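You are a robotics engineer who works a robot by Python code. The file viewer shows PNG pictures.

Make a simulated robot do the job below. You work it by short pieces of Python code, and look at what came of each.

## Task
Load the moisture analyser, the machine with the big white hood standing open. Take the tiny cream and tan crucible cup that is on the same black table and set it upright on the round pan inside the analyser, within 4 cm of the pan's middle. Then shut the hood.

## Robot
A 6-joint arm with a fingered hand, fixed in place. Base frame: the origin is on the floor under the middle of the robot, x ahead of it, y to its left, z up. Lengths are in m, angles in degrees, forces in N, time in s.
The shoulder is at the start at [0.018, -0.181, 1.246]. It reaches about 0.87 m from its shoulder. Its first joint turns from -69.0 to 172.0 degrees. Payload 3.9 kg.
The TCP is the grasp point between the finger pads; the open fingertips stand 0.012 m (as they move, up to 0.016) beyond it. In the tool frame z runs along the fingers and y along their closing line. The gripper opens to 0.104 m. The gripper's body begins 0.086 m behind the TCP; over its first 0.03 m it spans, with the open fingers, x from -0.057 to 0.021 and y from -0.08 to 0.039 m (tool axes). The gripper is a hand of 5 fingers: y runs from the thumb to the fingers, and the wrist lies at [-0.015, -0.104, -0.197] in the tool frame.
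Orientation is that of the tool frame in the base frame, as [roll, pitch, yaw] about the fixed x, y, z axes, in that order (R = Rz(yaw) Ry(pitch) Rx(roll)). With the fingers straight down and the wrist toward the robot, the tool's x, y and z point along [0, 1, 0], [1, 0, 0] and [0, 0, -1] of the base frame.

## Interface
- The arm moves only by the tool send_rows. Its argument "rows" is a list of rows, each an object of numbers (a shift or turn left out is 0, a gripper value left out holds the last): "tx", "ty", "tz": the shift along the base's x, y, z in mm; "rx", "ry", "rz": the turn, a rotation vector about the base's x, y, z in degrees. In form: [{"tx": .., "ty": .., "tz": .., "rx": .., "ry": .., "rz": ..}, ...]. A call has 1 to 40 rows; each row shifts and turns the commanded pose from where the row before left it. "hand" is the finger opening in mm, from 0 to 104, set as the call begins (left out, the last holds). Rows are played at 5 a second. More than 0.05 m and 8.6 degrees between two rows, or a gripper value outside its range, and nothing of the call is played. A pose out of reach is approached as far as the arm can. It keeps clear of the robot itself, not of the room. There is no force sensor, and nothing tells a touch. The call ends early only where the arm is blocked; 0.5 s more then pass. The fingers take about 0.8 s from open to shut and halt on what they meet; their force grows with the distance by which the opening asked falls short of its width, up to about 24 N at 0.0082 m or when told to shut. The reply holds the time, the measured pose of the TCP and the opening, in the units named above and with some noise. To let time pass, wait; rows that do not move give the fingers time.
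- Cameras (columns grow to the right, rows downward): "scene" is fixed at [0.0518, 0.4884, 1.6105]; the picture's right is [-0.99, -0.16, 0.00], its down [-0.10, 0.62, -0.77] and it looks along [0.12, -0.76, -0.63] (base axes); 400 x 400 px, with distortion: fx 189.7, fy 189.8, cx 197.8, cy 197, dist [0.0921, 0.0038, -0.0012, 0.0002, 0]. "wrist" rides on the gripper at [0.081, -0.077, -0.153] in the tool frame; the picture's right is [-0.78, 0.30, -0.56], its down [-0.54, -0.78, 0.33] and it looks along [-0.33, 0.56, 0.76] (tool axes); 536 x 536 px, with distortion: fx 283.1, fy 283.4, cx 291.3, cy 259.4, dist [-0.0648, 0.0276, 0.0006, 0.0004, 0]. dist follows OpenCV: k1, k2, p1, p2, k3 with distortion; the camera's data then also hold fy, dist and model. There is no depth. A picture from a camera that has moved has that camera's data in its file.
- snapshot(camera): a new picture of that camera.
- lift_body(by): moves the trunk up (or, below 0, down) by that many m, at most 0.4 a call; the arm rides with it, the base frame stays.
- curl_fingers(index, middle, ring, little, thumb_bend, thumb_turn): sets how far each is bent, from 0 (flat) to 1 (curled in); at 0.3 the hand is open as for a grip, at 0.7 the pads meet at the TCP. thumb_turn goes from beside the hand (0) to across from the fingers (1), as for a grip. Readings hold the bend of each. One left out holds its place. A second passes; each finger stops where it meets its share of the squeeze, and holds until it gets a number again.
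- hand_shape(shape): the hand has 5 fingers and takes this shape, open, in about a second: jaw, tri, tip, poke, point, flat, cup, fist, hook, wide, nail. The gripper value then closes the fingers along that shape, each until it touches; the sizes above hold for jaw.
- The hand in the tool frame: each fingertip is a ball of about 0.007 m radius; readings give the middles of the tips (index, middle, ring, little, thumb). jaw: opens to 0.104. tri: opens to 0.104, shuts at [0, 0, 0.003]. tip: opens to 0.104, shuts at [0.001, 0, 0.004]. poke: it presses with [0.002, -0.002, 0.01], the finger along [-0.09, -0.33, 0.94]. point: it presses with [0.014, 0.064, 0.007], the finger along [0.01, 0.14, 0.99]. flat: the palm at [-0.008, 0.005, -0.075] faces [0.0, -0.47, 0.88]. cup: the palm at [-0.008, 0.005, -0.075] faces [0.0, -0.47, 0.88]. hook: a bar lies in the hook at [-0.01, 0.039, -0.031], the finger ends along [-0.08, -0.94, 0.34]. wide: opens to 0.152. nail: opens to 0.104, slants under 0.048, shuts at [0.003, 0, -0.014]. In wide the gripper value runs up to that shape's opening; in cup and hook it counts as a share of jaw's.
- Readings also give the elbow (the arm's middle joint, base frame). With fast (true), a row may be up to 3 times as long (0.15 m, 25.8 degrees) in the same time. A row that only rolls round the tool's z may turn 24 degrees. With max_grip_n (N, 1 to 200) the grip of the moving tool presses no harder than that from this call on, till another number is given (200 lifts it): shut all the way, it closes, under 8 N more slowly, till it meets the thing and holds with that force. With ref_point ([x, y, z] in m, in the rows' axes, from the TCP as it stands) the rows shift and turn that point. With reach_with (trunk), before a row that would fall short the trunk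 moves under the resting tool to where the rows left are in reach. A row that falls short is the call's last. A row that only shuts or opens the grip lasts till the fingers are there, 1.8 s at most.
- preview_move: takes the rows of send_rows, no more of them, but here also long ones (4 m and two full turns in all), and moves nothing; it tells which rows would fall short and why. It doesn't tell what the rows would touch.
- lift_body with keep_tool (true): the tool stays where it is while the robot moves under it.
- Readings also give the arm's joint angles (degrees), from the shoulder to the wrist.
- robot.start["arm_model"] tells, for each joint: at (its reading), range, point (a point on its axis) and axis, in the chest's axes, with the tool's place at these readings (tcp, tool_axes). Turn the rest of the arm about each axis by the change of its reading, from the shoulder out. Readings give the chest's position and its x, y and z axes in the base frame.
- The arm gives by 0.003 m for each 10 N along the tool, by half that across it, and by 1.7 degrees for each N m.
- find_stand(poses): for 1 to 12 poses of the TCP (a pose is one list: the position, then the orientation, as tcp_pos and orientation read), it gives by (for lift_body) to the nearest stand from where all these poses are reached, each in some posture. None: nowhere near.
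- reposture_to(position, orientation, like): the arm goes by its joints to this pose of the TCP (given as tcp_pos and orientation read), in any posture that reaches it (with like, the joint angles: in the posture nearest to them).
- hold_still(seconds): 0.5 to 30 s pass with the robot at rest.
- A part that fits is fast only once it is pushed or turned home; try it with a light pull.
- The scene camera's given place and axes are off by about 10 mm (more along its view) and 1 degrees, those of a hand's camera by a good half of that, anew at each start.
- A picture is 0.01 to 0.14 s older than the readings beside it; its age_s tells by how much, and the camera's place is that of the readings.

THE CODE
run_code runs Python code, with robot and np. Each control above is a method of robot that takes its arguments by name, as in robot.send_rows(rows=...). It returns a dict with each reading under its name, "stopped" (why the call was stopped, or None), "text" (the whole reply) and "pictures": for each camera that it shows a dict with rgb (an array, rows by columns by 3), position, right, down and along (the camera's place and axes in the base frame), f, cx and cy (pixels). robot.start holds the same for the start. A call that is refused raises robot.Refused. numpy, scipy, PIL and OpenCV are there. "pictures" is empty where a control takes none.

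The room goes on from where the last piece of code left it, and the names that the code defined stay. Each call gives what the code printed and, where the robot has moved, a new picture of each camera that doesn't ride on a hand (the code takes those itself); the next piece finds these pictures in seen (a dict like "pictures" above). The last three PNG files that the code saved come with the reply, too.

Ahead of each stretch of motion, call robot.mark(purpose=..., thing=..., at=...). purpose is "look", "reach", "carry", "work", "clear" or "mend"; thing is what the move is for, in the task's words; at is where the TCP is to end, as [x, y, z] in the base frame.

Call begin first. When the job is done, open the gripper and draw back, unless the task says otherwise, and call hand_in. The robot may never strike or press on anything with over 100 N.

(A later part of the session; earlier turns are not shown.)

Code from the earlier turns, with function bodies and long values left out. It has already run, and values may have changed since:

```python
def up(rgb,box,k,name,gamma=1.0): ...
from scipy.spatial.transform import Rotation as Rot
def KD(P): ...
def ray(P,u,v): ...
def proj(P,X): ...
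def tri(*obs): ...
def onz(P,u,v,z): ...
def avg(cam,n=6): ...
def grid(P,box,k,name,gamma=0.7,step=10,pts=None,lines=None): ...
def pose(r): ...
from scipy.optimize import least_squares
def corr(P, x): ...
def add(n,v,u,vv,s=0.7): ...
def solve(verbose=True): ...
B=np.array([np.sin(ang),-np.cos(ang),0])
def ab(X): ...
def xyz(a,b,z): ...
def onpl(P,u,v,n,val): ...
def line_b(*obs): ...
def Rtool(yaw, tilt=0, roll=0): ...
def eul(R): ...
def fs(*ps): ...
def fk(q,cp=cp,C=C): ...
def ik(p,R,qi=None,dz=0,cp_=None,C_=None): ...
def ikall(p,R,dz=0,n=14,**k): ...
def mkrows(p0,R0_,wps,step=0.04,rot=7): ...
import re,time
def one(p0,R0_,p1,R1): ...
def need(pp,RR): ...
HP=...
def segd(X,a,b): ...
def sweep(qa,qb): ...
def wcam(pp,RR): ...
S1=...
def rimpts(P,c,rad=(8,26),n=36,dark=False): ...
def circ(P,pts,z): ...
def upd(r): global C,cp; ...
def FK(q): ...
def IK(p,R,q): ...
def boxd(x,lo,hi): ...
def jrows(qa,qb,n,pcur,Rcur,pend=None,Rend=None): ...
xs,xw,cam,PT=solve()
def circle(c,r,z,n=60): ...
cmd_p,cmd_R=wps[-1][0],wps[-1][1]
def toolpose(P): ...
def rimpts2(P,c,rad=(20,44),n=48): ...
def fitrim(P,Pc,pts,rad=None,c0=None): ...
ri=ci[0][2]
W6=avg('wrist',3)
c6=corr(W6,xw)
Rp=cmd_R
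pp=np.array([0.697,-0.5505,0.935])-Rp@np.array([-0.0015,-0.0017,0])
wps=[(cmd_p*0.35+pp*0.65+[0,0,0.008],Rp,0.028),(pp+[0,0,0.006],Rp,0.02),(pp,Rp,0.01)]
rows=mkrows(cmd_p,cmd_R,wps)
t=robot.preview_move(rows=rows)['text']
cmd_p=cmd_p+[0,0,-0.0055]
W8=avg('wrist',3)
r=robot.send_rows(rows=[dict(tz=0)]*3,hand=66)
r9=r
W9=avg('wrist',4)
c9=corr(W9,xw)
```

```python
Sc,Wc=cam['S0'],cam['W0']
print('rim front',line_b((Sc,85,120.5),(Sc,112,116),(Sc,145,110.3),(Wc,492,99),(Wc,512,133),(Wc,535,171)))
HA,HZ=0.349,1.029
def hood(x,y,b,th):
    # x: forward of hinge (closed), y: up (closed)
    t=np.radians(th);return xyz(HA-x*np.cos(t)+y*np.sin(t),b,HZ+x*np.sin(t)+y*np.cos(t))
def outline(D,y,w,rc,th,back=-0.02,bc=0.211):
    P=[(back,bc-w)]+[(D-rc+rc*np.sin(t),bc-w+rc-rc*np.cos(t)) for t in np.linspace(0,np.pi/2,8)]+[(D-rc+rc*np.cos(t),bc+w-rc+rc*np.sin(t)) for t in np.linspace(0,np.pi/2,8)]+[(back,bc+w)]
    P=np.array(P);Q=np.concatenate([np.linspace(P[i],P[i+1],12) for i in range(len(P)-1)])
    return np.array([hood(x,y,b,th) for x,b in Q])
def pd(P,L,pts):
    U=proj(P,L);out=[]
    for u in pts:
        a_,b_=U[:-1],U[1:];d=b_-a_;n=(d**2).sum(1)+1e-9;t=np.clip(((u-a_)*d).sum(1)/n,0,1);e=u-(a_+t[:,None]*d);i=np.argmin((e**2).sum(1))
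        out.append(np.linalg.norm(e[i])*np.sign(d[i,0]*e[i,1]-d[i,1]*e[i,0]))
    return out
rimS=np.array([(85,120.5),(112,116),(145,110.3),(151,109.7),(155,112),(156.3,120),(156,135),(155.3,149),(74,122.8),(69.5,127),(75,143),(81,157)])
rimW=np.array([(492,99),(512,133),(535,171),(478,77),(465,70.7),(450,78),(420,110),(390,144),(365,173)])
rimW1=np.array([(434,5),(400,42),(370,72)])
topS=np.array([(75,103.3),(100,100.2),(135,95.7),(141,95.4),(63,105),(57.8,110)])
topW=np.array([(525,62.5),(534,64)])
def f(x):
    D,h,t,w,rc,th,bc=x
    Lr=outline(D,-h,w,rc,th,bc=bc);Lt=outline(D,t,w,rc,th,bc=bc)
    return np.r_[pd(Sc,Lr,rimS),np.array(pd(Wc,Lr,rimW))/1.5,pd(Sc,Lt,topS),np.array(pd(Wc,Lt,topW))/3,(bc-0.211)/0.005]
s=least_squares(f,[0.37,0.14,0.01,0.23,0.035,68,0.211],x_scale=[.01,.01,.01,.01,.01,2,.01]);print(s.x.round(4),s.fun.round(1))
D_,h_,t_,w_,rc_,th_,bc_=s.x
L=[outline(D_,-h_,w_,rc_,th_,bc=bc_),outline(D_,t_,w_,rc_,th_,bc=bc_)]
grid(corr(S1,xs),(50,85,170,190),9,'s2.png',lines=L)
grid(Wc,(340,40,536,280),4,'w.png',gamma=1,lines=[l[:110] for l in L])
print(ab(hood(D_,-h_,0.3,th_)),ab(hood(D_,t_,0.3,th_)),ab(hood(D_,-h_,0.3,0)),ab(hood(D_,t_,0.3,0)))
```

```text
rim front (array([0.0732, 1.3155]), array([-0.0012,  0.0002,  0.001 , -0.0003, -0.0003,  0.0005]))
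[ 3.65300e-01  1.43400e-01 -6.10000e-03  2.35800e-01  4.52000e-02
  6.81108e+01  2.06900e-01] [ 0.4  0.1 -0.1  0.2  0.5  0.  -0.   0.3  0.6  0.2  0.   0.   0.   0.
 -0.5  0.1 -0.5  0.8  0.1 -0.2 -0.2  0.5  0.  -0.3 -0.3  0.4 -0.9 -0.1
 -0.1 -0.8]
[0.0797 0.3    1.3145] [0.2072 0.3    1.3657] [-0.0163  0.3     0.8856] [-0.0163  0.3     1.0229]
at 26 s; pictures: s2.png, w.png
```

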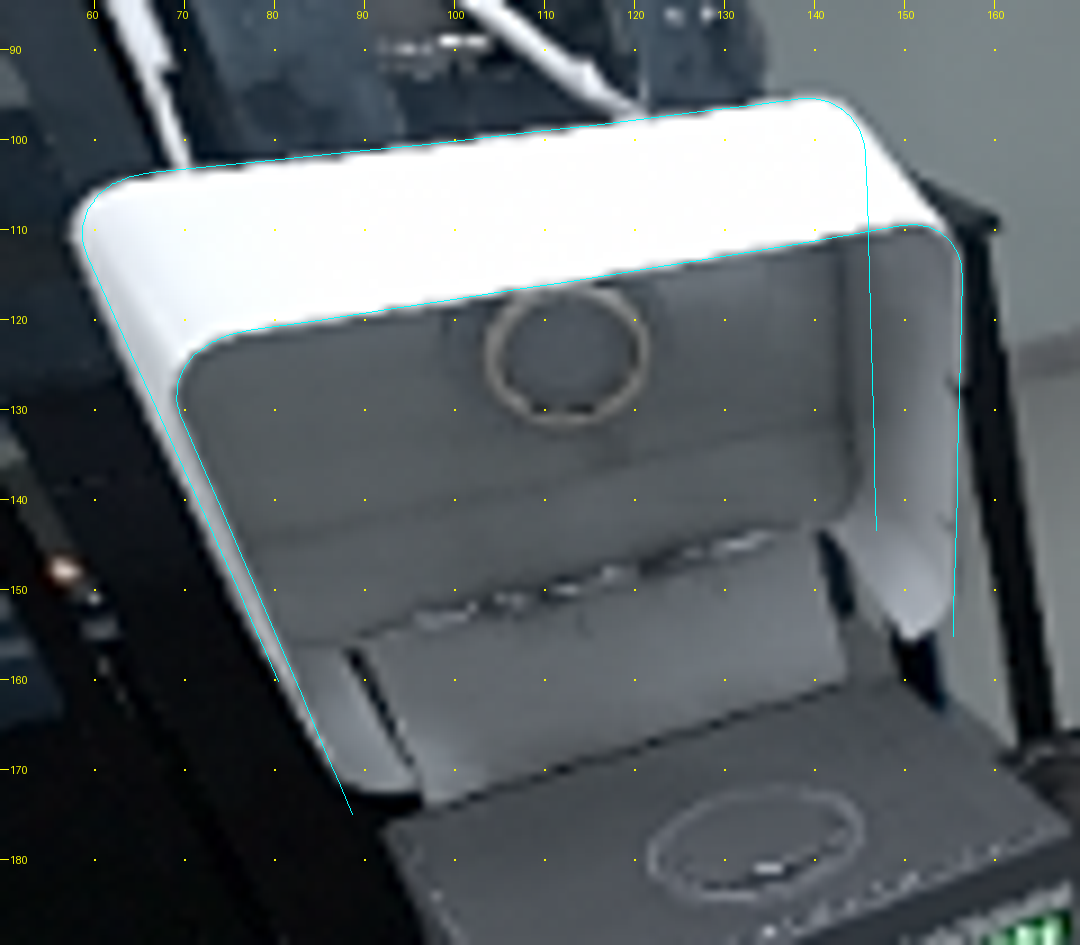

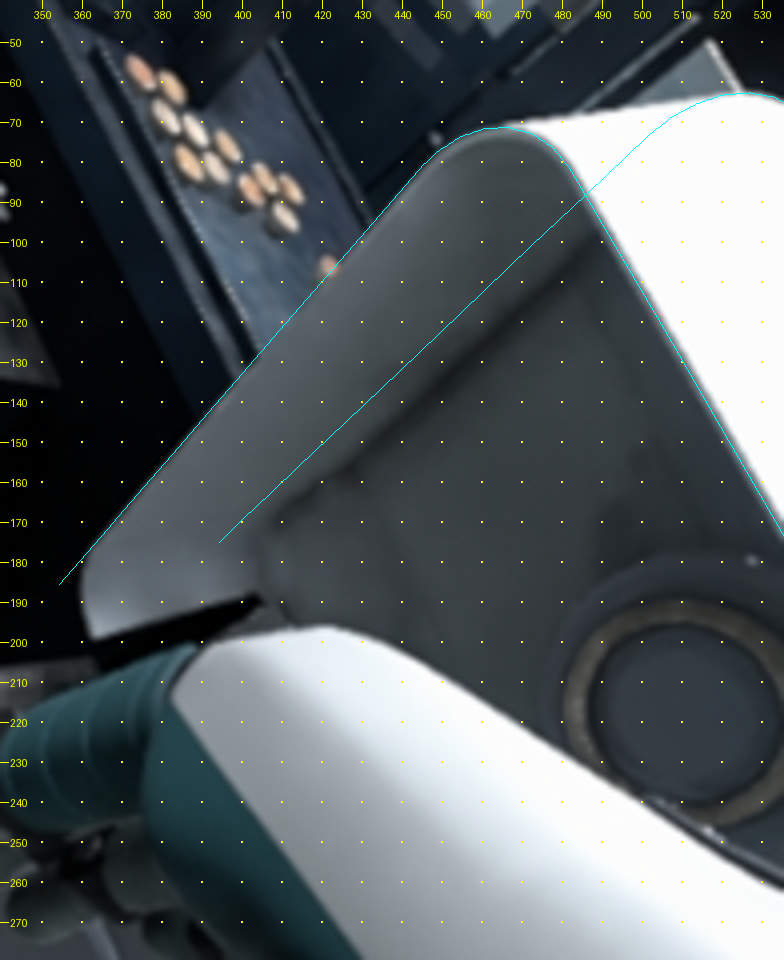

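```python
upd(r9)
TIP=np.array([-0.011,0.059,0.004])
def Rh(psi,yaw=-43.5): return Rtool(yaw,90+psi)
def contact(th,psi,b,s=0.045,gap=0.0):
    RR=Rh(psi);c=hood(D_+0.007+gap,-h_+s,b,th);return c-RR@TIP,RR
def psi_of(th): return float(np.interp(th,[0,15,30,45,68],[-42,-28,-12,-3,3]))
for b in (0.15,0.22,0.30):
    q=np.array([60,20,0,80,0,-30,10.]);print('b',b)
    for th in (68,58,48,38,28,18,8,0):
        pp,RR=contact(th,psi_of(th),b);q,e=IK(pp,RR,q);P=FK(q)[2]
        print(' ',th,ab(pp),q.round(0),round(e,4),'elbow',P[3].round(2))
```

```text
b 0.15
  68 [0.1174 0.139  1.2782] [  81.   26.    0.   50. -112.  -22.  107.] 0.0 elbow [ 0.35 -0.32  0.99]
  58 [0.0647 0.139  1.2335] [ 68.  23.   0.  70. -86. -27.  80.] 0.0 elbow [ 0.34 -0.31  0.92]
  48 [0.0205 0.139  1.181 ] [ 57.  20.   0.  83. -77. -33.  70.] 0.0 elbow [ 0.31 -0.29  0.87]
  38 [-0.0163  0.139   1.1226] [ 48.  16.   0.  94. -72. -38.  63.] 0.0 elbow [ 0.28 -0.27  0.83]
  28 [-0.0442  0.139   1.0606] [ 40.  11.   0. 100. -69. -42.  57.] 0.0 elbow [ 0.24 -0.25  0.79]
  18 [-0.0639  0.139   0.9986] [ 35.   6.   0. 105. -62. -48.  49.] 0.0 elbow [ 0.22 -0.22  0.78]
  8 [-0.0701  0.139   0.937 ] [ 32.   4.   0. 105. -57. -53.  46.] 0.0 elbow [ 0.21 -0.2   0.77]
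  0 [-0.0657  0.139   0.8894] [ 31.   4.   0. 103. -52. -56.  46.] 0.0 elbow [ 0.2  -0.2   0.76]
b 0.22
  68 [0.1174 0.209  1.2782] [ 75.  33.   0.  58. -96. -19. 100.] 0.0 elbow [ 0.32 -0.36  0.97]
  58 [0.0647 0.209  1.2335] [ 62.  32.   0.  78. -71. -28.  74.] 0.0 elbow [ 0.3  -0.35  0.91]
  48 [0.0205 0.209  1.181 ] [ 50.  31.   0.  92. -64. -36.  68.] 0.0 elbow [ 0.26 -0.35  0.86]
  38 [-0.0163  0.209   1.1226] [ 40.  29.   0. 102. -60. -43.  64.] 0.0 elbow [ 0.23 -0.34  0.83]
  28 [-0.0442  0.209   1.0606] [ 32.  26.   0. 109. -58. -48.  60.] 0.0 elbow [ 0.19 -0.32  0.8 ]
  18 [-0.0639  0.209   0.9986] [ 27.  21.   0. 114. -51. -54.  52.] 0.0 elbow [ 0.17 -0.3   0.77]
  8 [-0.0701  0.209   0.937 ] [ 23.  18.   0. 115. -46. -59.  50.] 0.0 elbow [ 0.16 -0.28  0.76]
  0 [-0.0657  0.209   0.8894] [ 22.  18.   0. 112. -42. -61.  49.] 0.0 elbow [ 0.15 -0.28  0.76]
b 0.3
  68 [0.1174 0.289  1.2782] [ 69.  44.   0.  64. -83. -17.  97.] 0.0 elbow [ 0.28 -0.41  0.96]
  58 [0.0647 0.289  1.2335] [ 53.  47.   0.  84. -59. -30.  79.] 0.0 elbow [ 0.24 -0.42  0.91]
  48 [0.0205 0.289  1.181 ] [ 37.  53.   0.  98. -54. -43.  81.] 0.0 elbow [ 0.18 -0.44  0.9 ]
  38 [-0.0163  0.289   1.1226] [ 22.  58.   0. 109. -50. -55.  85.] 0.0 elbow [ 0.13 -0.46  0.9 ]
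  28 [-0.0442  0.289   1.0606] [ 11.  60.   0. 116. -47. -64.  87.] 0.0 elbow [ 0.09 -0.47  0.9 ]
  18 [-0.0639  0.289   0.9986] [  6.  57.   0. 122. -41. -68.  82.] 0.0 elbow [ 0.08 -0.46  0.88]
  8 [-0.0701  0.289   0.937 ] [  4.  50.   0. 122. -36. -68.  77.] 0.0 elbow [ 0.07 -0.43  0.85]
  0 [-0.0657  0.289   0.8894] [  5.  46.   0. 120. -31. -67.  73.] 0.0 elbow [ 0.07 -0.42  0.83]
at 26 s; pictures: none, as the robot has not moved
```

```python
def psi_of(th): return float(np.interp(th,[0,15,30,45,68],[-42,-28,-13,-6,-5]))
bH=0.28
ap,bp,zp=ab(cmd_p)
wps=[(cmd_p+[-0.002,0.001,0.02],cmd_R,0.012),(xyz(ap-0.012,bp+0.003,0.98),Rtool(-37,2,-3),0.035),
     (xyz(0.06,0.228,1.03),Rh(-76,-39),0.045),(xyz(0.015,0.245,1.10),Rh(-56,-41),0.045),(xyz(-0.005,0.26,1.18),Rh(-32,-43),0.045),(xyz(-0.005,0.267,1.245),Rh(-14),0.045),(xyz(0.012,0.269,1.282),Rh(-5),0.025)]
q=np.array(r9['joint angles'])
for w in wps:
    q,e=IK(w[0],w[1],q);H=np.array([ab(h) for h in HP@w[1].T+w[0]]);print(ab(w[0]),q.round(0),round(e,4),'rim dist',np.hypot(H[:,0]-0.08,H[:,2]-1.3145).min().round(3))
rows=mkrows(cmd_p,cmd_R,wps,rot=8)
arc=[contact(68,-5,bH,gap=0.02)+(0.03,)]+[contact(th,psi_of(th),bH)+(0.05,) for th in np.linspace(68,0,12)]
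for w in arc:
    q,e=IK(w[0],w[1],q);print(ab(w[0]),q.round(0),round(e,4))
rows2=mkrows(wps[-1][0],wps[-1][1],arc,rot=8)
print(len(rows),len(rows2),robot.preview_move(rows=rows+rows2)['text'])
```

```text
[0.1152 0.2089 0.9494] [ 96.  25.   0.  24.  -8. -73.  11.] 0.0 rim dist 0.223
[0.1053 0.2112 0.98  ] [ 92.  25.   0.  37.  -7. -81.  12.] 0.0 rim dist 0.2
[0.06  0.228 1.03 ] [ 76.  29.   0.  75.  -2. -93.  17.] 0.0 rim dist 0.207
[0.015 0.245 1.1  ] [ 66.  31.   0. 100.  -8. -91.  21.] 0.0 rim dist 0.142
[-0.005  0.26   1.18 ] [ 61.  34.   0. 109. -18. -75.  25.] 0.0 rim dist 0.093
[-0.005  0.267  1.245] [ 59.  36.   0. 107. -26. -57.  32.] 0.0 rim dist 0.062
[0.012 0.269 1.282] [ 62.  37.   0.  99. -34. -44.  39.] 0.0 rim dist 0.063
[0.1017 0.269  1.2974] [ 74.  35.   0.  73. -42. -27.  46.] 0.0
[0.1092 0.269  1.2789] [ 72.  36.   0.  71. -47. -25.  53.] 0.0
[0.077  0.269  1.2523] [ 63.  38.   0.  83. -44. -32.  54.] 0.0
[0.048  0.269  1.2224] [ 54.  41.   0.  92. -44. -37.  58.] 0.0
[0.0223 0.269  1.1896] [ 45.  44.   0.  99. -47. -42.  64.] 0.0
[-5.0000e-04  2.6900e-01  1.1544e+00] [ 36.  47.   0. 105. -49. -47.  70.] 0.0
[-0.0212  0.269   1.1175] [ 29.  48.   0. 110. -49. -53.  72.] 0.0
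[-0.0377  0.269   1.0791] [ 22.  48.   0. 114. -50. -56.  75.] 0.0
[-0.0526  0.269   1.0406] [ 18.  46.   0. 118. -47. -60.  72.] 0.0
[-0.0633  0.269   1.0021] [ 15.  43.   0. 120. -44. -63.  69.] 0.0
[-0.0691  0.269   0.9638] [ 12.  41.   0. 121. -41. -64.  67.] 0.0
[-0.0698  0.269   0.926 ] [ 11.  38.   0. 120. -38. -65.  65.] 0.0
[-0.0657  0.269   0.8894] [ 11.  36.   0. 118. -34. -65.  64.] 0.0
17 16 every row is in reach
fingertips at the last pose, as now bent (base frame): [[0.553, -0.486, 0.915], [0.541, -0.499, 0.915], [0.475, -0.458, 0.92], [0.463, -0.463, 0.924], [0.508, -0.454, 0.855]]
at 26 s; pictures: scene
```

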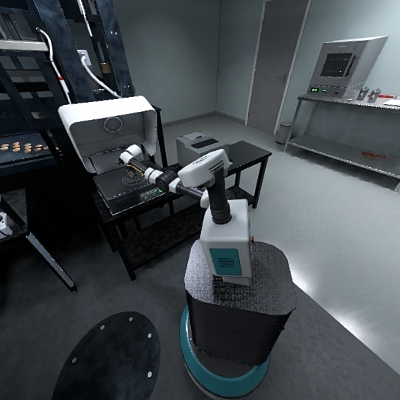

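```python
ra=mkrows(cmd_p,cmd_R,wps[:2],rot=8);rb=mkrows(wps[1][0],wps[1][1],wps[2:],rot=8)
robot.mark(purpose='clear',thing='crucible cup',at=wps[1][0].tolist())
r=robot.send_rows(rows=ra,hand=104);print(r['tcp_pos'],r['stopped'])
W10=robot.snapshot(camera='wrist')['pictures']['wrist']
robot.mark(purpose='reach',thing='hood',at=contact(68,-5,bH)[0].tolist())
r=robot.send_rows(rows=rb);print(r['text']);cmd_p,cmd_R=wps[-1][0],wps[-1][1]
r=robot.hand_shape(shape='jaw');print(r['text']);r11=r
W11=avg('wrist',4);c11=corr(W11,xw);S11=avg('scene',4)
grid(corr(W10,xw),(100,150,400,450),3,'w2.png',gamma=0.7,step=20,lines=[circle((0.697,-0.5505),0.055,0.9065),circle((0.697,-0.5505),0.022,0.937)])
ln=lambda x,y,th:[hood(x,y,b,th) for b in np.linspace(0.1,0.40,30)]
grid(c11,(0,0,536,536),2,'w.png',gamma=1,step=20,lines=[ln(D_,-h_,th_),ln(D_,t_,th_)])
```

```text
[0.6898, -0.5471, 0.9763] None
time_s: 30.7
tcp_pos: [0.581, -0.5248, 1.2811]
orientation: [95.1, 0.0, 46.6]
opening: 0.0974
shape: tri
bend: [0.32, 0.3, 0.95, 0.96, 0.34, 0.97]
fingertips: [[0.0085, 0.0553, 0.004], [-0.0098, 0.0594, 0.0044], [-0.025, -0.0076, -0.0546], [-0.0364, -0.0084, -0.0612], [0.0002, -0.0581, 0.0022]]
joint angles: [61.3, 37.7, 0.0, 98.9, -33.5, -43.7, 39.6]
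elbow: [0.2785, -0.3819, 0.9179]
joints allow a turn about the tool's z of: [160.0, -180.0]
trunk travel left (down, up): [-0.18, 0.277]
chest position: [0.0248, -0.0006, 1.0746]
chest axes: [[0.9799, 0.0003, -0.1997], [0.0, 1.0, 0.0017], [0.1997, -0.0017, 0.9799]]
time_s: 31.8
tcp_pos: [0.5808, -0.5247, 1.2806]
orientation: [95.1, 0.0, 46.6]
opening: 0.0974
shape: jaw
bend: [0.31, 0.3, 0.37, 0.42, 0.34, 0.97]
fingertips: [[0.0051, 0.0567, 0.0028], [-0.0119, 0.059, 0.0043], [-0.0278, 0.0505, 0.0021], [-0.0432, 0.0472, -0.0141], [0.0002, -0.0581, 0.0022]]
joint angles: [61.2, 37.7, 0.0, 98.9, -33.6, -43.7, 39.8]
elbow: [0.2808, -0.3845, 0.917]
trunk travel left (down, up): [-0.18, 0.277]
chest position: [0.0248, -0.0006, 1.0746]
chest axes: [[0.9799, 0.0003, -0.1997], [0.0, 1.0, 0.0017], [0.1997, -0.0017, 0.9799]]
at 34 s; pictures: scene, w2.png, w.png
```

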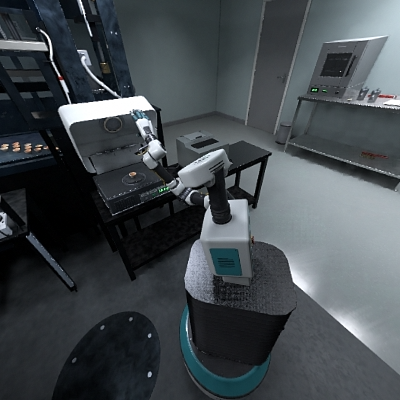

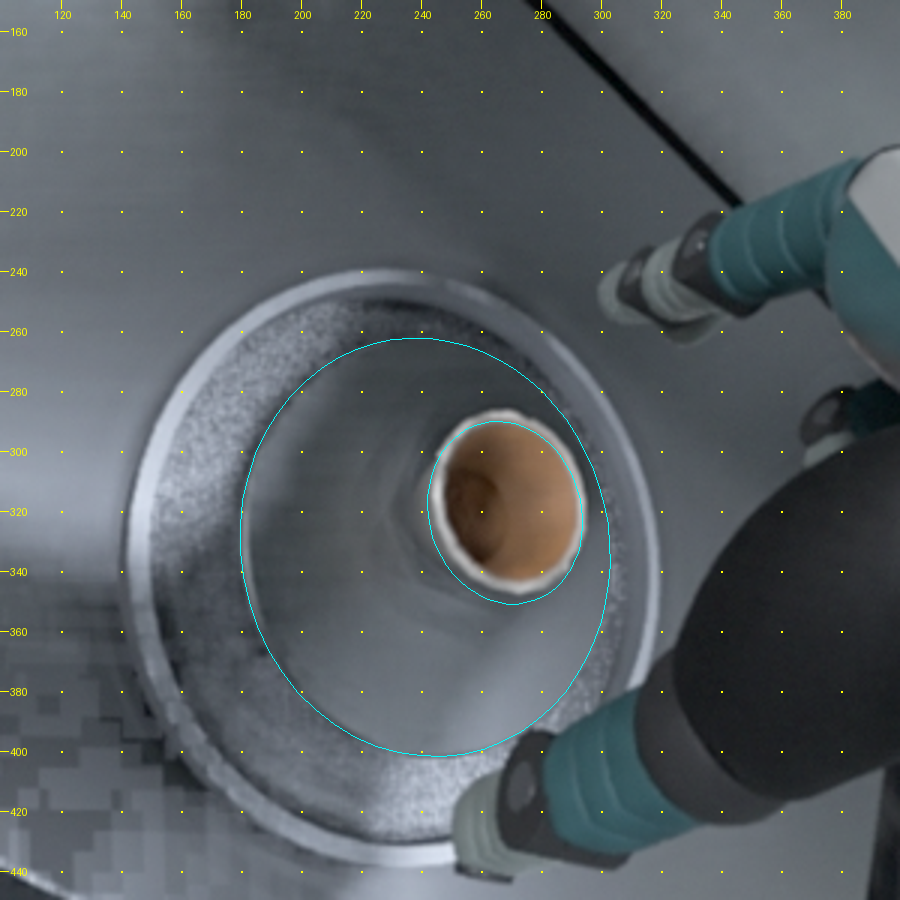

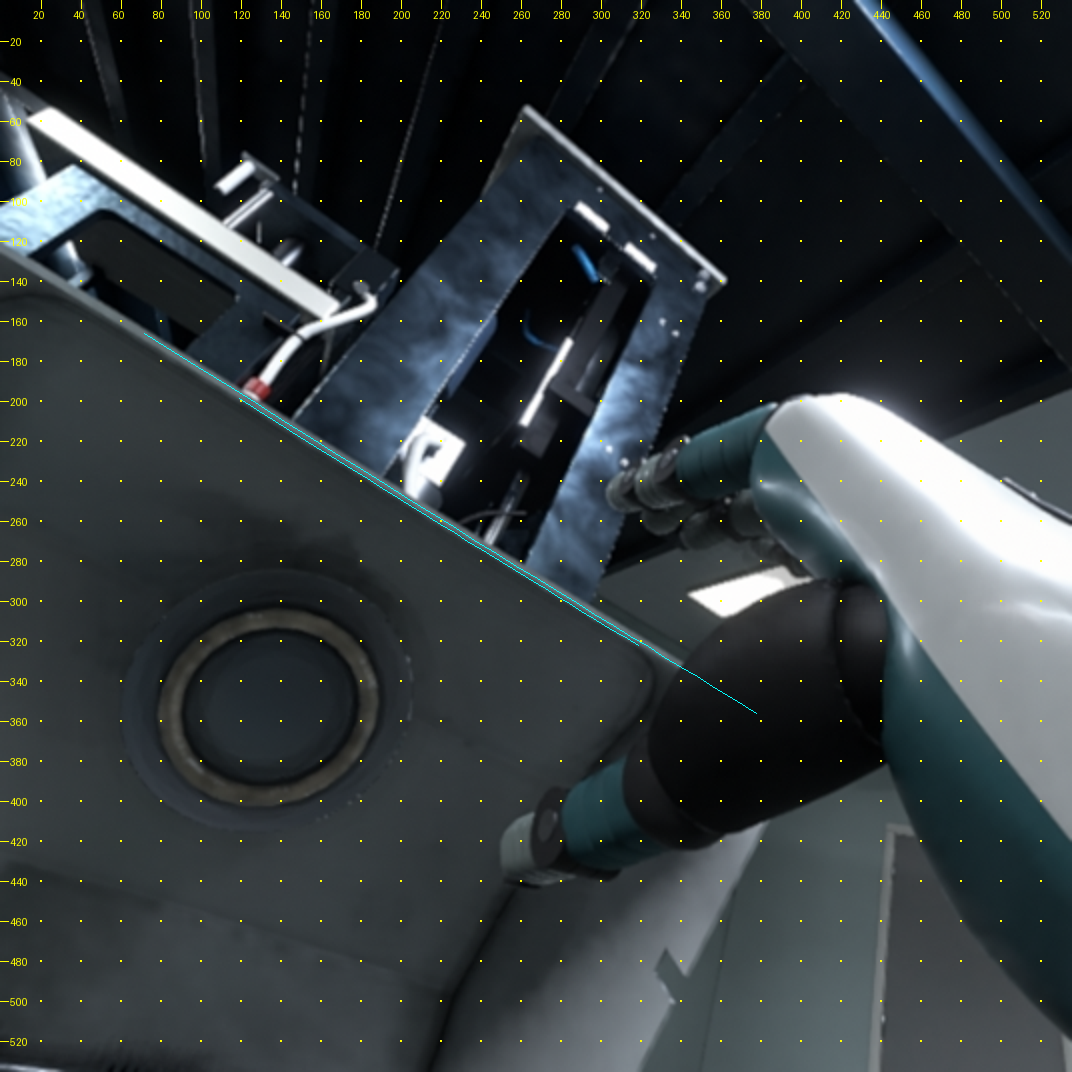

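```python
ths=[67,65,62,58.5,55,51.5,48,44.5,41,38,36]
arc=[contact(68,-5,bH,gap=0.022)+(0.033,),contact(68,-5,bH,gap=0.004)+(0.01,)]+[contact(th,psi_of(th),bH,gap=0.001)+(0.05,) for th in ths]
rows=mkrows(cmd_p,cmd_R,arc,rot=8)
t=robot.preview_move(rows=rows)['text'];print(len(rows),t)
if 'would fall short: row' not in t:
    robot.mark(purpose='work',thing='hood',at=contact(0,psi_of(0),bH)[0].tolist())
    r=robot.send_rows(rows=rows,hand=104);print(r['text']);cmd_p,cmd_R=arc[-1][0],arc[-1][1];r12=r
    W12=avg('wrist',3);c12=corr(W12,xw);S12=avg('scene',4);print(cmd_p,toolpose(W12)[0])
    mo=lambda th:[outline(D_,-h_,w_,rc_,th,bc=bc_),outline(D_,t_,w_,rc_,th,bc=bc_)]
    grid(corr(S12,xs),(55,95,205,225),7,'s2.png',lines=mo(36))
    grid(c12,(0,0,536,536),2,'w.png',gamma=1,step=20,lines=[ln(D_,-h_,36),ln(D_,t_,36)])
```

```text
16 every row is in reach
fingertips at the last pose, as now bent (base frame): [[0.568, -0.504, 1.165], [0.558, -0.518, 1.167], [0.544, -0.527, 1.168], [0.519, -0.525, 1.169], [0.549, -0.494, 1.051]]
time_s: 39.9
tcp_pos: [0.5549, -0.5003, 1.1107]
orientation: [99.9, -0.1, 46.7]
opening: 0.0978
shape: jaw
bend: [0.3, 0.31, 0.3, 0.3, 0.34, 0.97]
fingertips: [[0.0057, 0.0583, 0.0037], [-0.0114, 0.0587, 0.0051], [-0.0279, 0.06, 0.0006], [-0.0434, 0.0566, -0.019], [0.0002, -0.0581, 0.0022]]
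joint angles: [27.3, 47.8, 0.0, 110.2, -49.5, -52.7, 73.4]
elbow: [0.1522, -0.4253, 0.8595]
joints allow a turn about the tool's z of: [140.0, -10.0]
trunk travel left (down, up): [-0.18, 0.277]
chest position: [0.0245, -0.0007, 1.0746]
chest axes: [[0.9799, 0.0003, -0.1995], [0.0001, 1.0, 0.0018], [0.1995, -0.0018, 0.9799]]
[ 0.55403569 -0.49626257  1.11143441] [ 0.55776491 -0.50089129  1.11127058]
at 42 s; pictures: scene, s2.png, w.png
```

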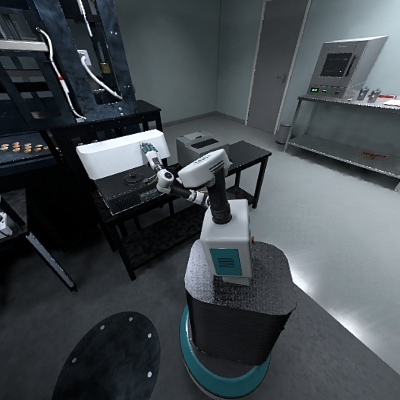

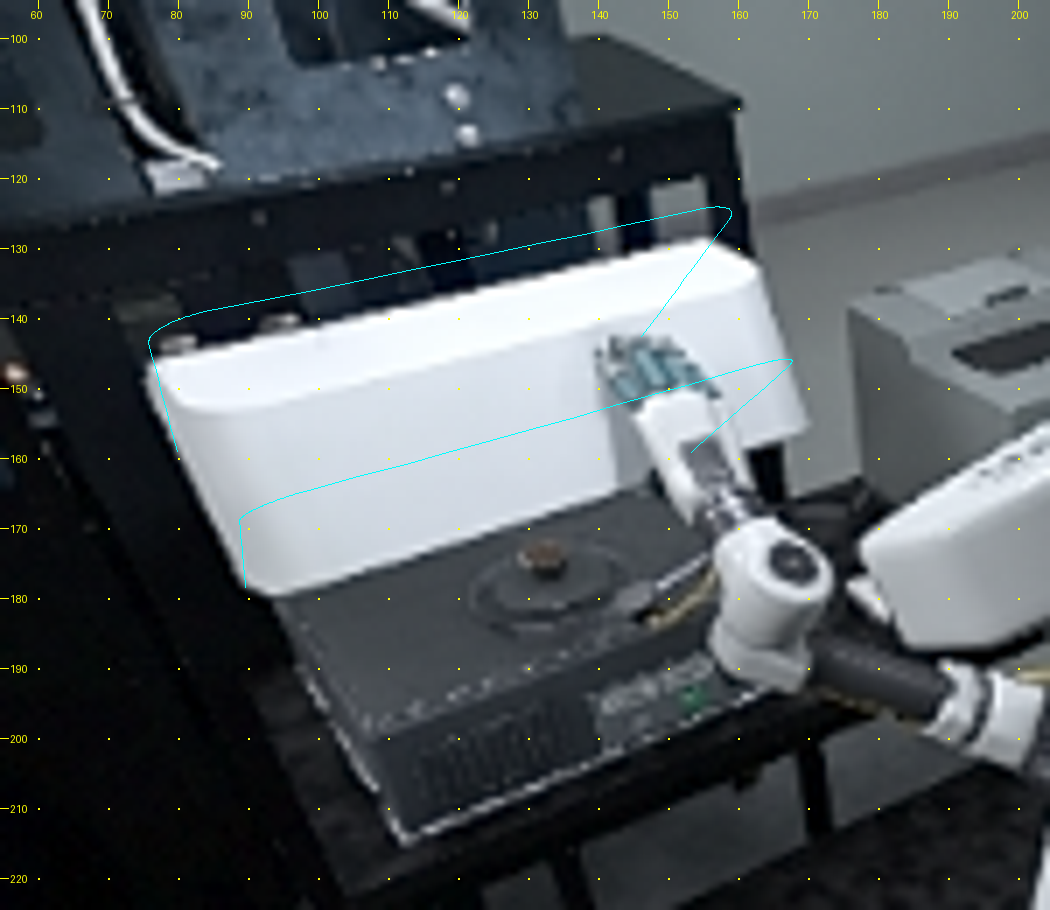

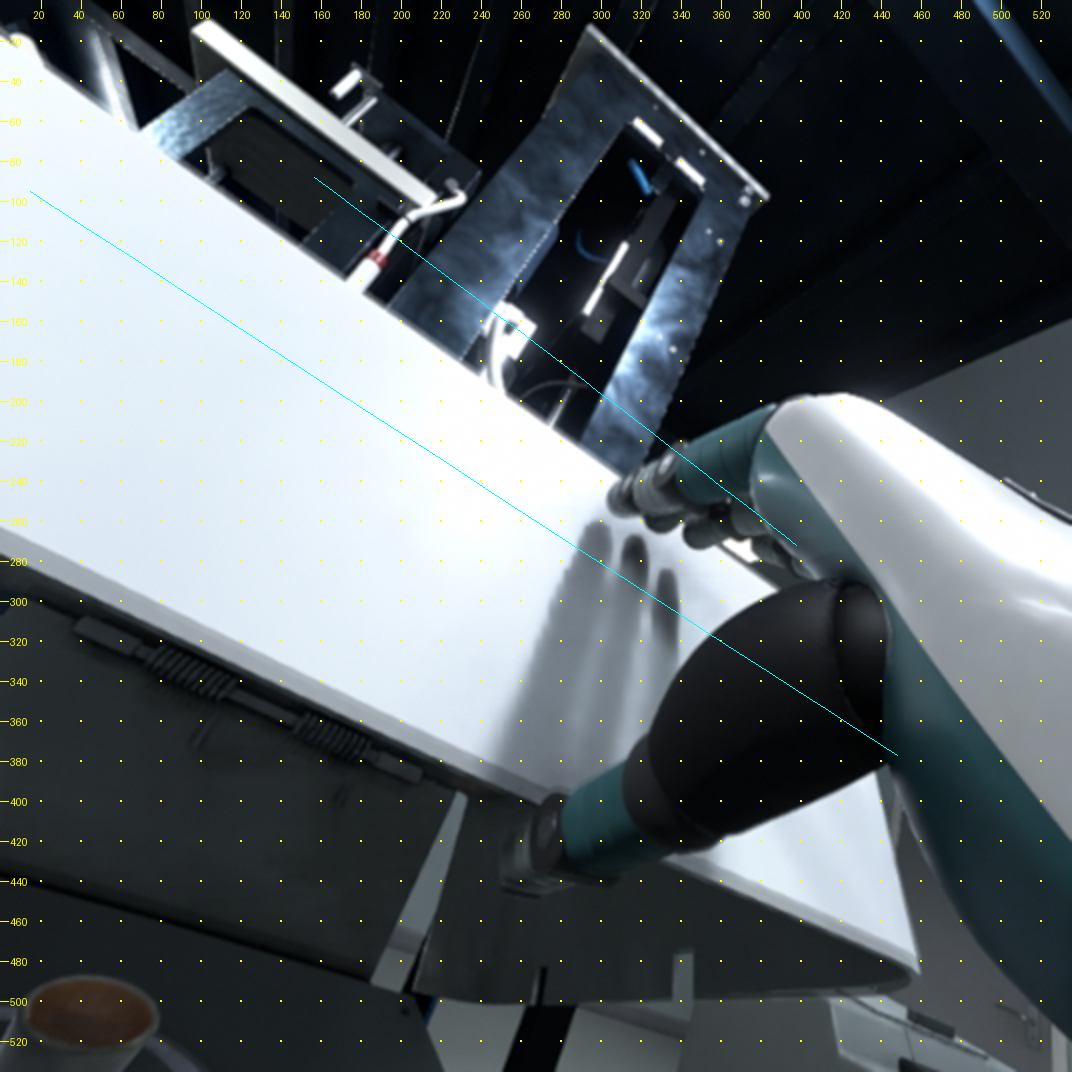

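```python
W13=avg('wrist',4);c13=corr(W13,xw);S13=avg('scene',4);p13,R13=toolpose(W13);print(p13,eul(R13),ab(p13),ab(cmd_p))
print('diff',np.abs(W13['rgb']-W12['rgb']).mean())
Sx=corr(S13,xs)
outer=[(0,262),(120,321),(240,379),(400,452)];inner=[(0,276),(120,332.5),(240,388.5)]
print('rim outer',line_b(*[(c13,*u) for u in outer],(Sx,100,178.3),(Sx,140,166)))
print('rim inner',line_b(*[(c13,*u) for u in inner],(Sx,100,178.3),(Sx,140,166)))
for th in (25,26,27,28,29):
    X=hood(D_,-h_,0.269,th);print(th,ab(X),(R13.T@(X-p13)).round(4),np.round(pd(c13,np.array(ln(D_,-h_,th)),np.array(outer[1:])),1),np.round(pd(Sx,mo(th)[0],np.array([(100,178.3),(140,166)])),1))
grid(Sx,(55,95,205,225),7,'s2.png',lines=mo(27))
grid(c13,(200,320,400,480),5,'w.png',gamma=0.6,step=10,pts=[np.array(r12['fingertips'][4])@R13.T+p13])
# thumb outline in the tool's x=0 plane
for u in [(250,425),(256,410),(268,402),(280,394),(296,383),(311,374),(330,335),(268,441),(290,433),(310,429)]:
    o,d=ray(c13,*u);ot=R13.T@(o-p13);dt=R13.T@d;print(u,(ot+dt*(0-ot[0])/dt[0]).round(3))
```

```text
[ 0.55758509 -0.50063194  1.11152906] [100.02, -0.23, 46.72] [-0.0196  0.2697  1.1115] [-0.0252  0.269   1.1114]
diff 6.371258311211357
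rim outer (array([-0.0623,  1.0673]), array([ 0.0002,  0.    , -0.    , -0.0002,  0.0003, -0.0003]))
rim inner (array([-0.0562,  1.064 ]), array([-0.0001,  0.    ,  0.0001,  0.0003, -0.0003]))
25 [-0.0427  0.269   1.0534] [ 0.0006 -0.0613 -0.0126] [-40.1 -34.5 -26.7] [-0.5 -0.4]
26 [-0.0422  0.269   1.0602] [ 0.0006 -0.0544 -0.0133] [-19.8 -17.  -12.9] [0.6 0.7]
27 [-0.0416  0.269   1.0671] [ 0.0006 -0.0476 -0.0139] [-0.5 -0.3  0.1] [1.9 1.8]
28 [-0.0409  0.269   1.0739] [ 0.0007 -0.0408 -0.0143] [17.8 15.6 12.5] [3.1 2.9]
29 [-0.04    0.269   1.0807] [ 0.0007 -0.0339 -0.0147] [35.2 30.7 24.3] [4.3 4. ]
(250, 425) [ 0.    -0.061  0.015]
(256, 410) [-0.    -0.054  0.014]
(268, 402) [ 0.    -0.049  0.004]
(280, 394) [ 0.    -0.045 -0.006]
(296, 383) [ 0.    -0.039 -0.018]
(311, 374) [ 0.    -0.035 -0.028]
(330, 335) [ 0.    -0.016 -0.035]
(268, 441) [ 0.    -0.066 -0.008]
(290, 433) [ 0.    -0.061 -0.024]
(310, 429) [ 0.    -0.058 -0.037]
at 46 s; pictures: s2.png, w.png
```

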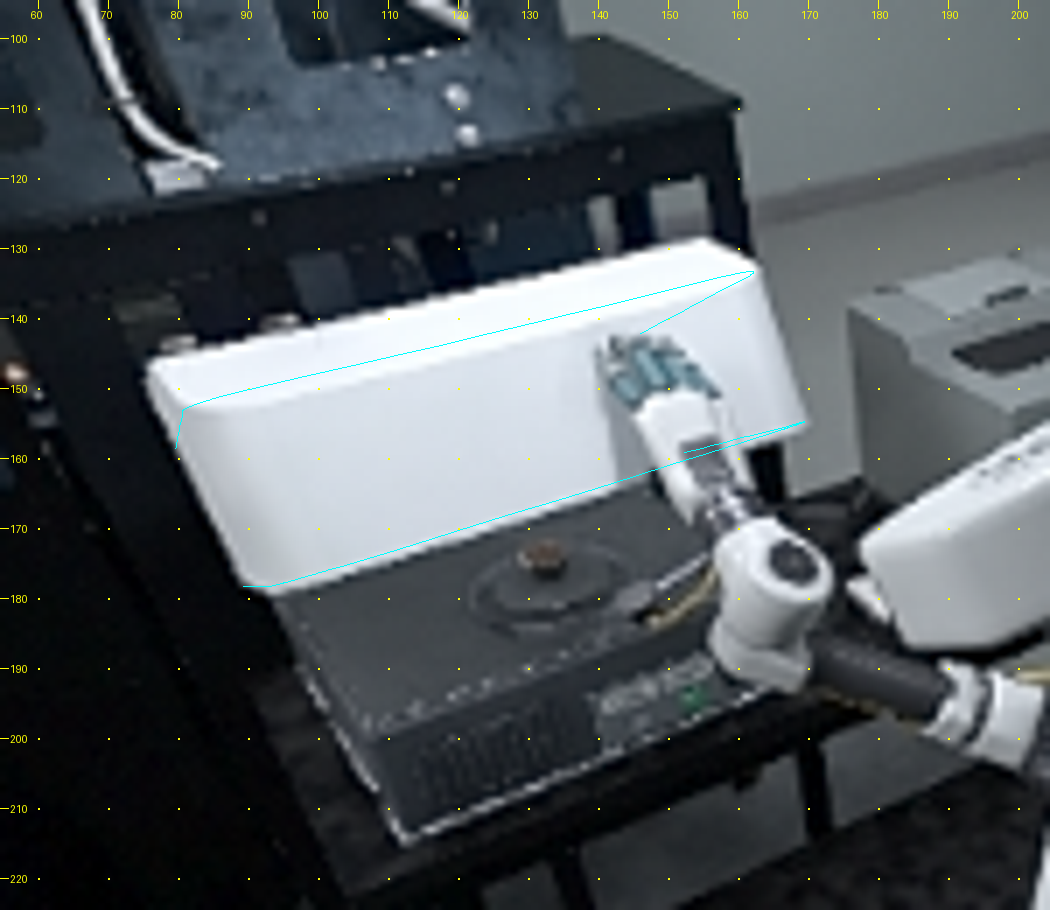

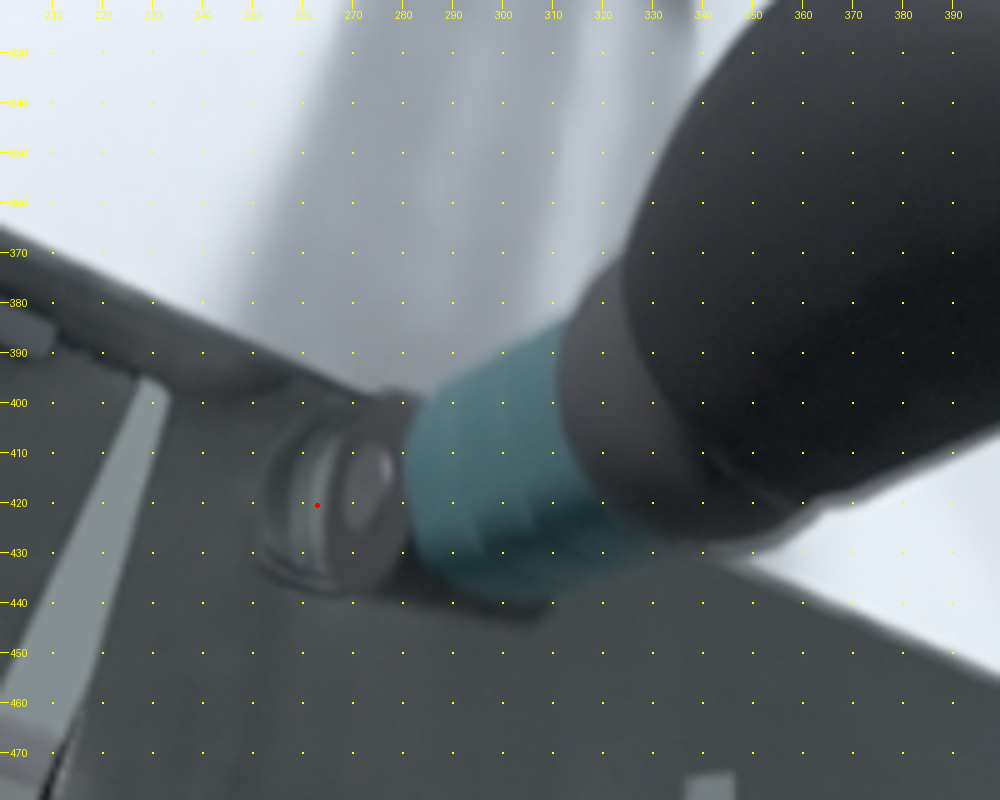

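```python
def edge(P,u,lo,hi):
    g=P['rgb'][lo:hi,u-2:u+3].astype(float).mean((1,2));d=np.diff(g);i=d.argmin();j=slice(max(i-2,0),i+3);w=np.clip(-d[j],0,None)
    return round(lo+.5+(np.arange(len(d))[j]*w).sum()/w.sum(),1)
print([ (edge(P,100,280,340),edge(P,200,330,390)) for P in (W12,W13)])
for i in range(4):
    P=robot.snapshot(camera='wrist')['pictures']['wrist'];print(edge(P,100,280,340),edge(P,200,330,390),toolpose(P)[0].round(4),P['rgb'].mean().round(1));time.sleep(0.5)
r=robot.hold_still(seconds=0.5);print(r['text']);r14=r
W14=avg('wrist',3);c14=corr(W14,xw);p14,R14=toolpose(W14)
grid(c14,(0,0,536,536),2,'w.png',gamma=0.8,step=20,pts=np.array(r14['fingertips'])@R14.T+p14,lines=[ln(D_,-h_,27),ln(D_,t_,27)])
```

```text
[(np.float64(323.5), np.float64(370.6)), (np.float64(316.8), np.float64(364.7))]
317.3 365.1 [ 0.5575 -0.5007  1.1116] 88.5
316.5 364.3 [ 0.5576 -0.5007  1.1114] 97.6
317.2 364.9 [ 0.5577 -0.5008  1.1116] 89.7
317.2 365.1 [ 0.5577 -0.5008  1.1116] 96.7
time_s: 51.1
tcp_pos: [0.5545, -0.5002, 1.1107]
orientation: [100.1, -0.1, 46.6]
opening: 0.0926
shape: jaw
bend: [0.31, 0.3, 0.3, 0.3, 0.38, 0.97]
fingertips: [[0.0059, 0.0558, 0.0044], [-0.011, 0.0595, 0.0037], [-0.0279, 0.06, 0.0006], [-0.0434, 0.0566, -0.019], [0.0002, -0.0555, 0.0014]]
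joint angles: [27.2, 47.9, 0.0, 110.3, -49.3, -52.9, 73.4]
elbow: [0.1522, -0.4282, 0.8586]
trunk travel left (down, up): [-0.18, 0.277]
chest position: [0.0246, -0.0008, 1.0746]
chest axes: [[0.9799, 0.0004, -0.1995], [0.0, 1.0, 0.0018], [0.1995, -0.0018, 0.9799]]
at 52 s; pictures: scene, w.png
```

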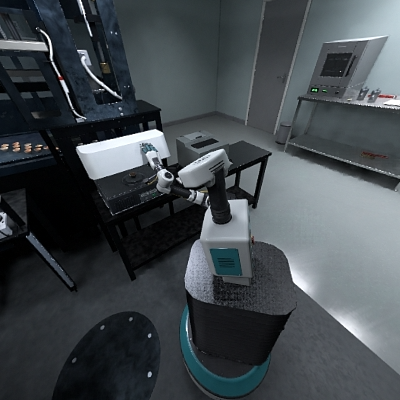

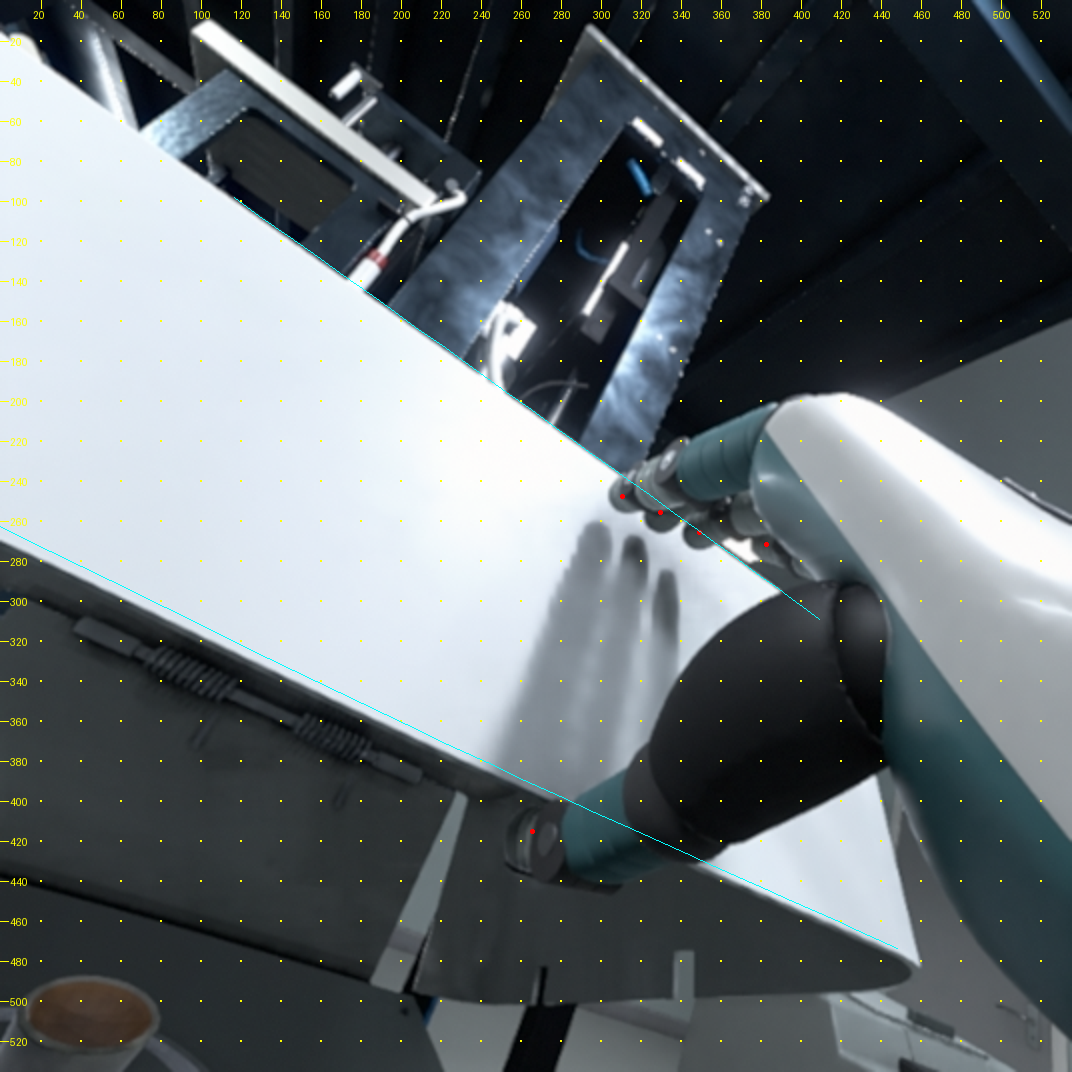

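```python
upd(r14)
TH=np.array([0.0,-0.0565,0.0018])
pm=(np.array(r14['tcp_pos'])+np.array(r12['tcp_pos']))/2;print('meas',ab(pm),'cmd',ab(cmd_p),'thumb',ab(pm+R14@TH))
th0=26.8
H=xyz(HA,0,HZ)
def rigid(th):
    Q=Rot.from_rotvec(B*np.radians(th-th0)).as_matrix()
    if (Q@(cmd_p-H))[2]>(cmd_p-H)[2] and th<th0: Q=Q.T
    return H+Q@(cmd_p-H),Q@cmd_R
path=[]
for th in (25.5,23.5,21,18.5,16,13.5,11,9,7):
    path.append(rigid(th)+(0.05,))
Re=Rh(12)
# thumb-tip centres for the last stretch (a,z), as commanded
last=[(-0.0165,0.9125),(-0.016,0.902),(-0.0155,0.893),(-0.015,0.885),(-0.015,0.878),(-0.016,0.871)]
for a_,z_ in last: path.append((xyz(a_,0.269,z_)-Re@TH,Re,0.05))
q=np.array(r14['joint angles'])
for w in path:
    q,e=IK(w[0],w[1],q);print(ab(w[0]+w[1]@TH),ab(w[0]+w[1]@TIP),np.round(eul(w[1])),q.round(0),round(e,4),FK(q)[2][3].round(2))
rows=mkrows(cmd_p,cmd_R,path,rot=8);print(len(rows),robot.preview_move(rows=rows)['text'])
```

```text
meas [-0.022   0.2714  1.1107] cmd [-0.0252  0.269   1.1114] thumb [-0.03    0.2712  1.0547]
[-0.034   0.269   1.0468] [-0.0139  0.28    1.1606] [99.  0. 46.] [ 25.  48.   0. 110. -53. -53.  77.] 0.0 [ 0.15 -0.43  0.86]
[-0.0343  0.269   1.0334] [-0.0183  0.28    1.1478] [97.  0. 46.] [ 22.  49.   0. 109. -58. -52.  83.] 0.0 [ 0.13 -0.43  0.86]
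[-0.0342  0.269   1.0167] [-0.0231  0.28    1.1317] [94.  0. 46.] [ 19.  49.   0. 107. -66. -52.  91.] 0.0 [ 0.12 -0.43  0.85]
[-0.0333  0.269   1.    ] [-0.0273  0.28    1.1154] [92.  0. 46.] [ 17.  48.   0. 104. -73. -53.  98.] 0.0 [ 0.11 -0.43  0.85]
[-0.0317  0.269   0.9834] [-0.0307  0.28    1.0989] [89.  0. 46.] [ 16.  48.   0. 101. -80. -53. 105.] 0.0 [ 0.11 -0.42  0.84]
[-0.0293  0.269   0.9668] [-0.0333  0.28    1.0823] [87.  0. 46.] [ 15.  47.   0.  98. -87. -54. 112.] 0.0 [ 0.11 -0.42  0.84]
[-0.0262  0.269   0.9504] [-0.0353  0.28    1.0655] [84.  0. 46.] [ 14.  45.   0.  94. -94. -55. 118.] 0.0 [ 0.1  -0.41  0.83]
[-0.0233  0.269   0.9373] [-0.0363  0.28    1.0521] [82.  0. 46.] [ 14.  44.   0.  91. -99. -56. 123.] 0.0 [ 0.11 -0.41  0.83]
[-0.0198  0.269   0.9244] [-0.0369  0.28    1.0386] [80.  0. 46.] [  15.   43.    0.   88. -105.  -58.  128.] 0.0 [ 0.11 -0.4   0.82]
[-0.0165  0.269   0.9125] [-0.0384  0.28    1.0259] [78.  0. 46.] [  16.   41.    0.   84. -110.  -60.  133.] 0.0 [ 0.11 -0.4   0.82]
[-0.016  0.269  0.902] [-0.0379  0.28    1.0154] [78.  0. 46.] [  16.   41.    0.   82. -112.  -61.  134.] 0.0 [ 0.11 -0.4   0.82]
[-0.0155  0.269   0.893 ] [-0.0374  0.28    1.0064] [78.  0. 46.] [  16.   40.    0.   81. -113.  -61.  136.] 0.0 [ 0.11 -0.39  0.81]
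[-0.015  0.269  0.885] [-0.0369  0.28    0.9984] [78.  0. 46.] [  16.   39.    0.   80. -114.  -62.  137.] 0.0 [ 0.11 -0.39  0.81]
[-0.015  0.269  0.878] [-0.0369  0.28    0.9914] [78.  0. 46.] [  16.   39.    0.   79. -115.  -62.  138.] 0.0 [ 0.11 -0.39  0.81]
[-0.016  0.269  0.871] [-0.0379  0.28    0.9844] [78.  0. 46.] [  16.   38.    0.   78. -116.  -63.  139.] 0.0 [ 0.11 -0.38  0.81]
15 every row is in reach
fingertips at the last pose, as now bent (base frame): [[0.55, -0.486, 0.981], [0.538, -0.499, 0.983], [0.524, -0.508, 0.983], [0.5, -0.507, 0.976], [0.562, -0.505, 0.87]]
at 54 s; pictures: scene
```

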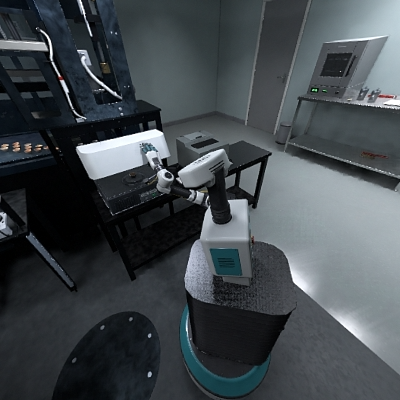

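```python
rows=mkrows(cmd_p,cmd_R,path[:10],rot=8)
robot.mark(purpose='work',thing='hood',at=path[-1][0].tolist())
r=robot.send_rows(rows=rows);print(r['text']);cmd_p,cmd_R=path[9][0],path[9][1];r15=r
W15=robot.snapshot(camera='wrist')['pictures']['wrist'];c15=corr(W15,xw);p15,R15=toolpose(W15);S15=avg('scene',2)
pr,Rr=pose(r15);print('thumb',ab(pr+Rr@np.array(r15['fingertips'][4])),ab(p15+R15@np.array(r15['fingertips'][4])))
grid(c15,(0,0,536,536),2,'w.png',gamma=0.8,step=20,pts=np.array(r15['fingertips'])@R15.T+p15,lines=[ln(D_,-h_,5),[xyz(0.011,b,0.889) for b in np.linspace(0.15,0.42,20)]])
grid(corr(S15,xs),(65,125,205,235),7,'s2.png',lines=mo(5))
```

```text
time_s: 56.9
tcp_pos: [0.5507, -0.496, 0.9661]
orientation: [78.2, 0.3, 46.2]
opening: 0.0926
shape: jaw
bend: [0.31, 0.3, 0.3, 0.3, 0.38, 0.97]
fingertips: [[0.0065, 0.0562, 0.0033], [-0.011, 0.0595, 0.0037], [-0.0279, 0.06, 0.0006], [-0.0434, 0.0566, -0.019], [0.0013, -0.0571, 0.0013]]
joint angles: [15.7, 41.3, 0.0, 83.6, -110.3, -60.0, 132.6]
elbow: [0.109, -0.3993, 0.8222]
joints allow a turn about the tool's z of: [100.0, -60.0]
trunk travel left (down, up): [-0.18, 0.277]
chest position: [0.0246, -0.0008, 1.0746]
chest axes: [[0.9799, 0.0004, -0.1995], [0.0, 1.0, 0.0019], [0.1995, -0.0019, 0.9799]]
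thumb [-0.0149  0.2702  0.9105] [-0.013   0.2687  0.9114]
at 58 s; pictures: scene, w.png, s2.png
```

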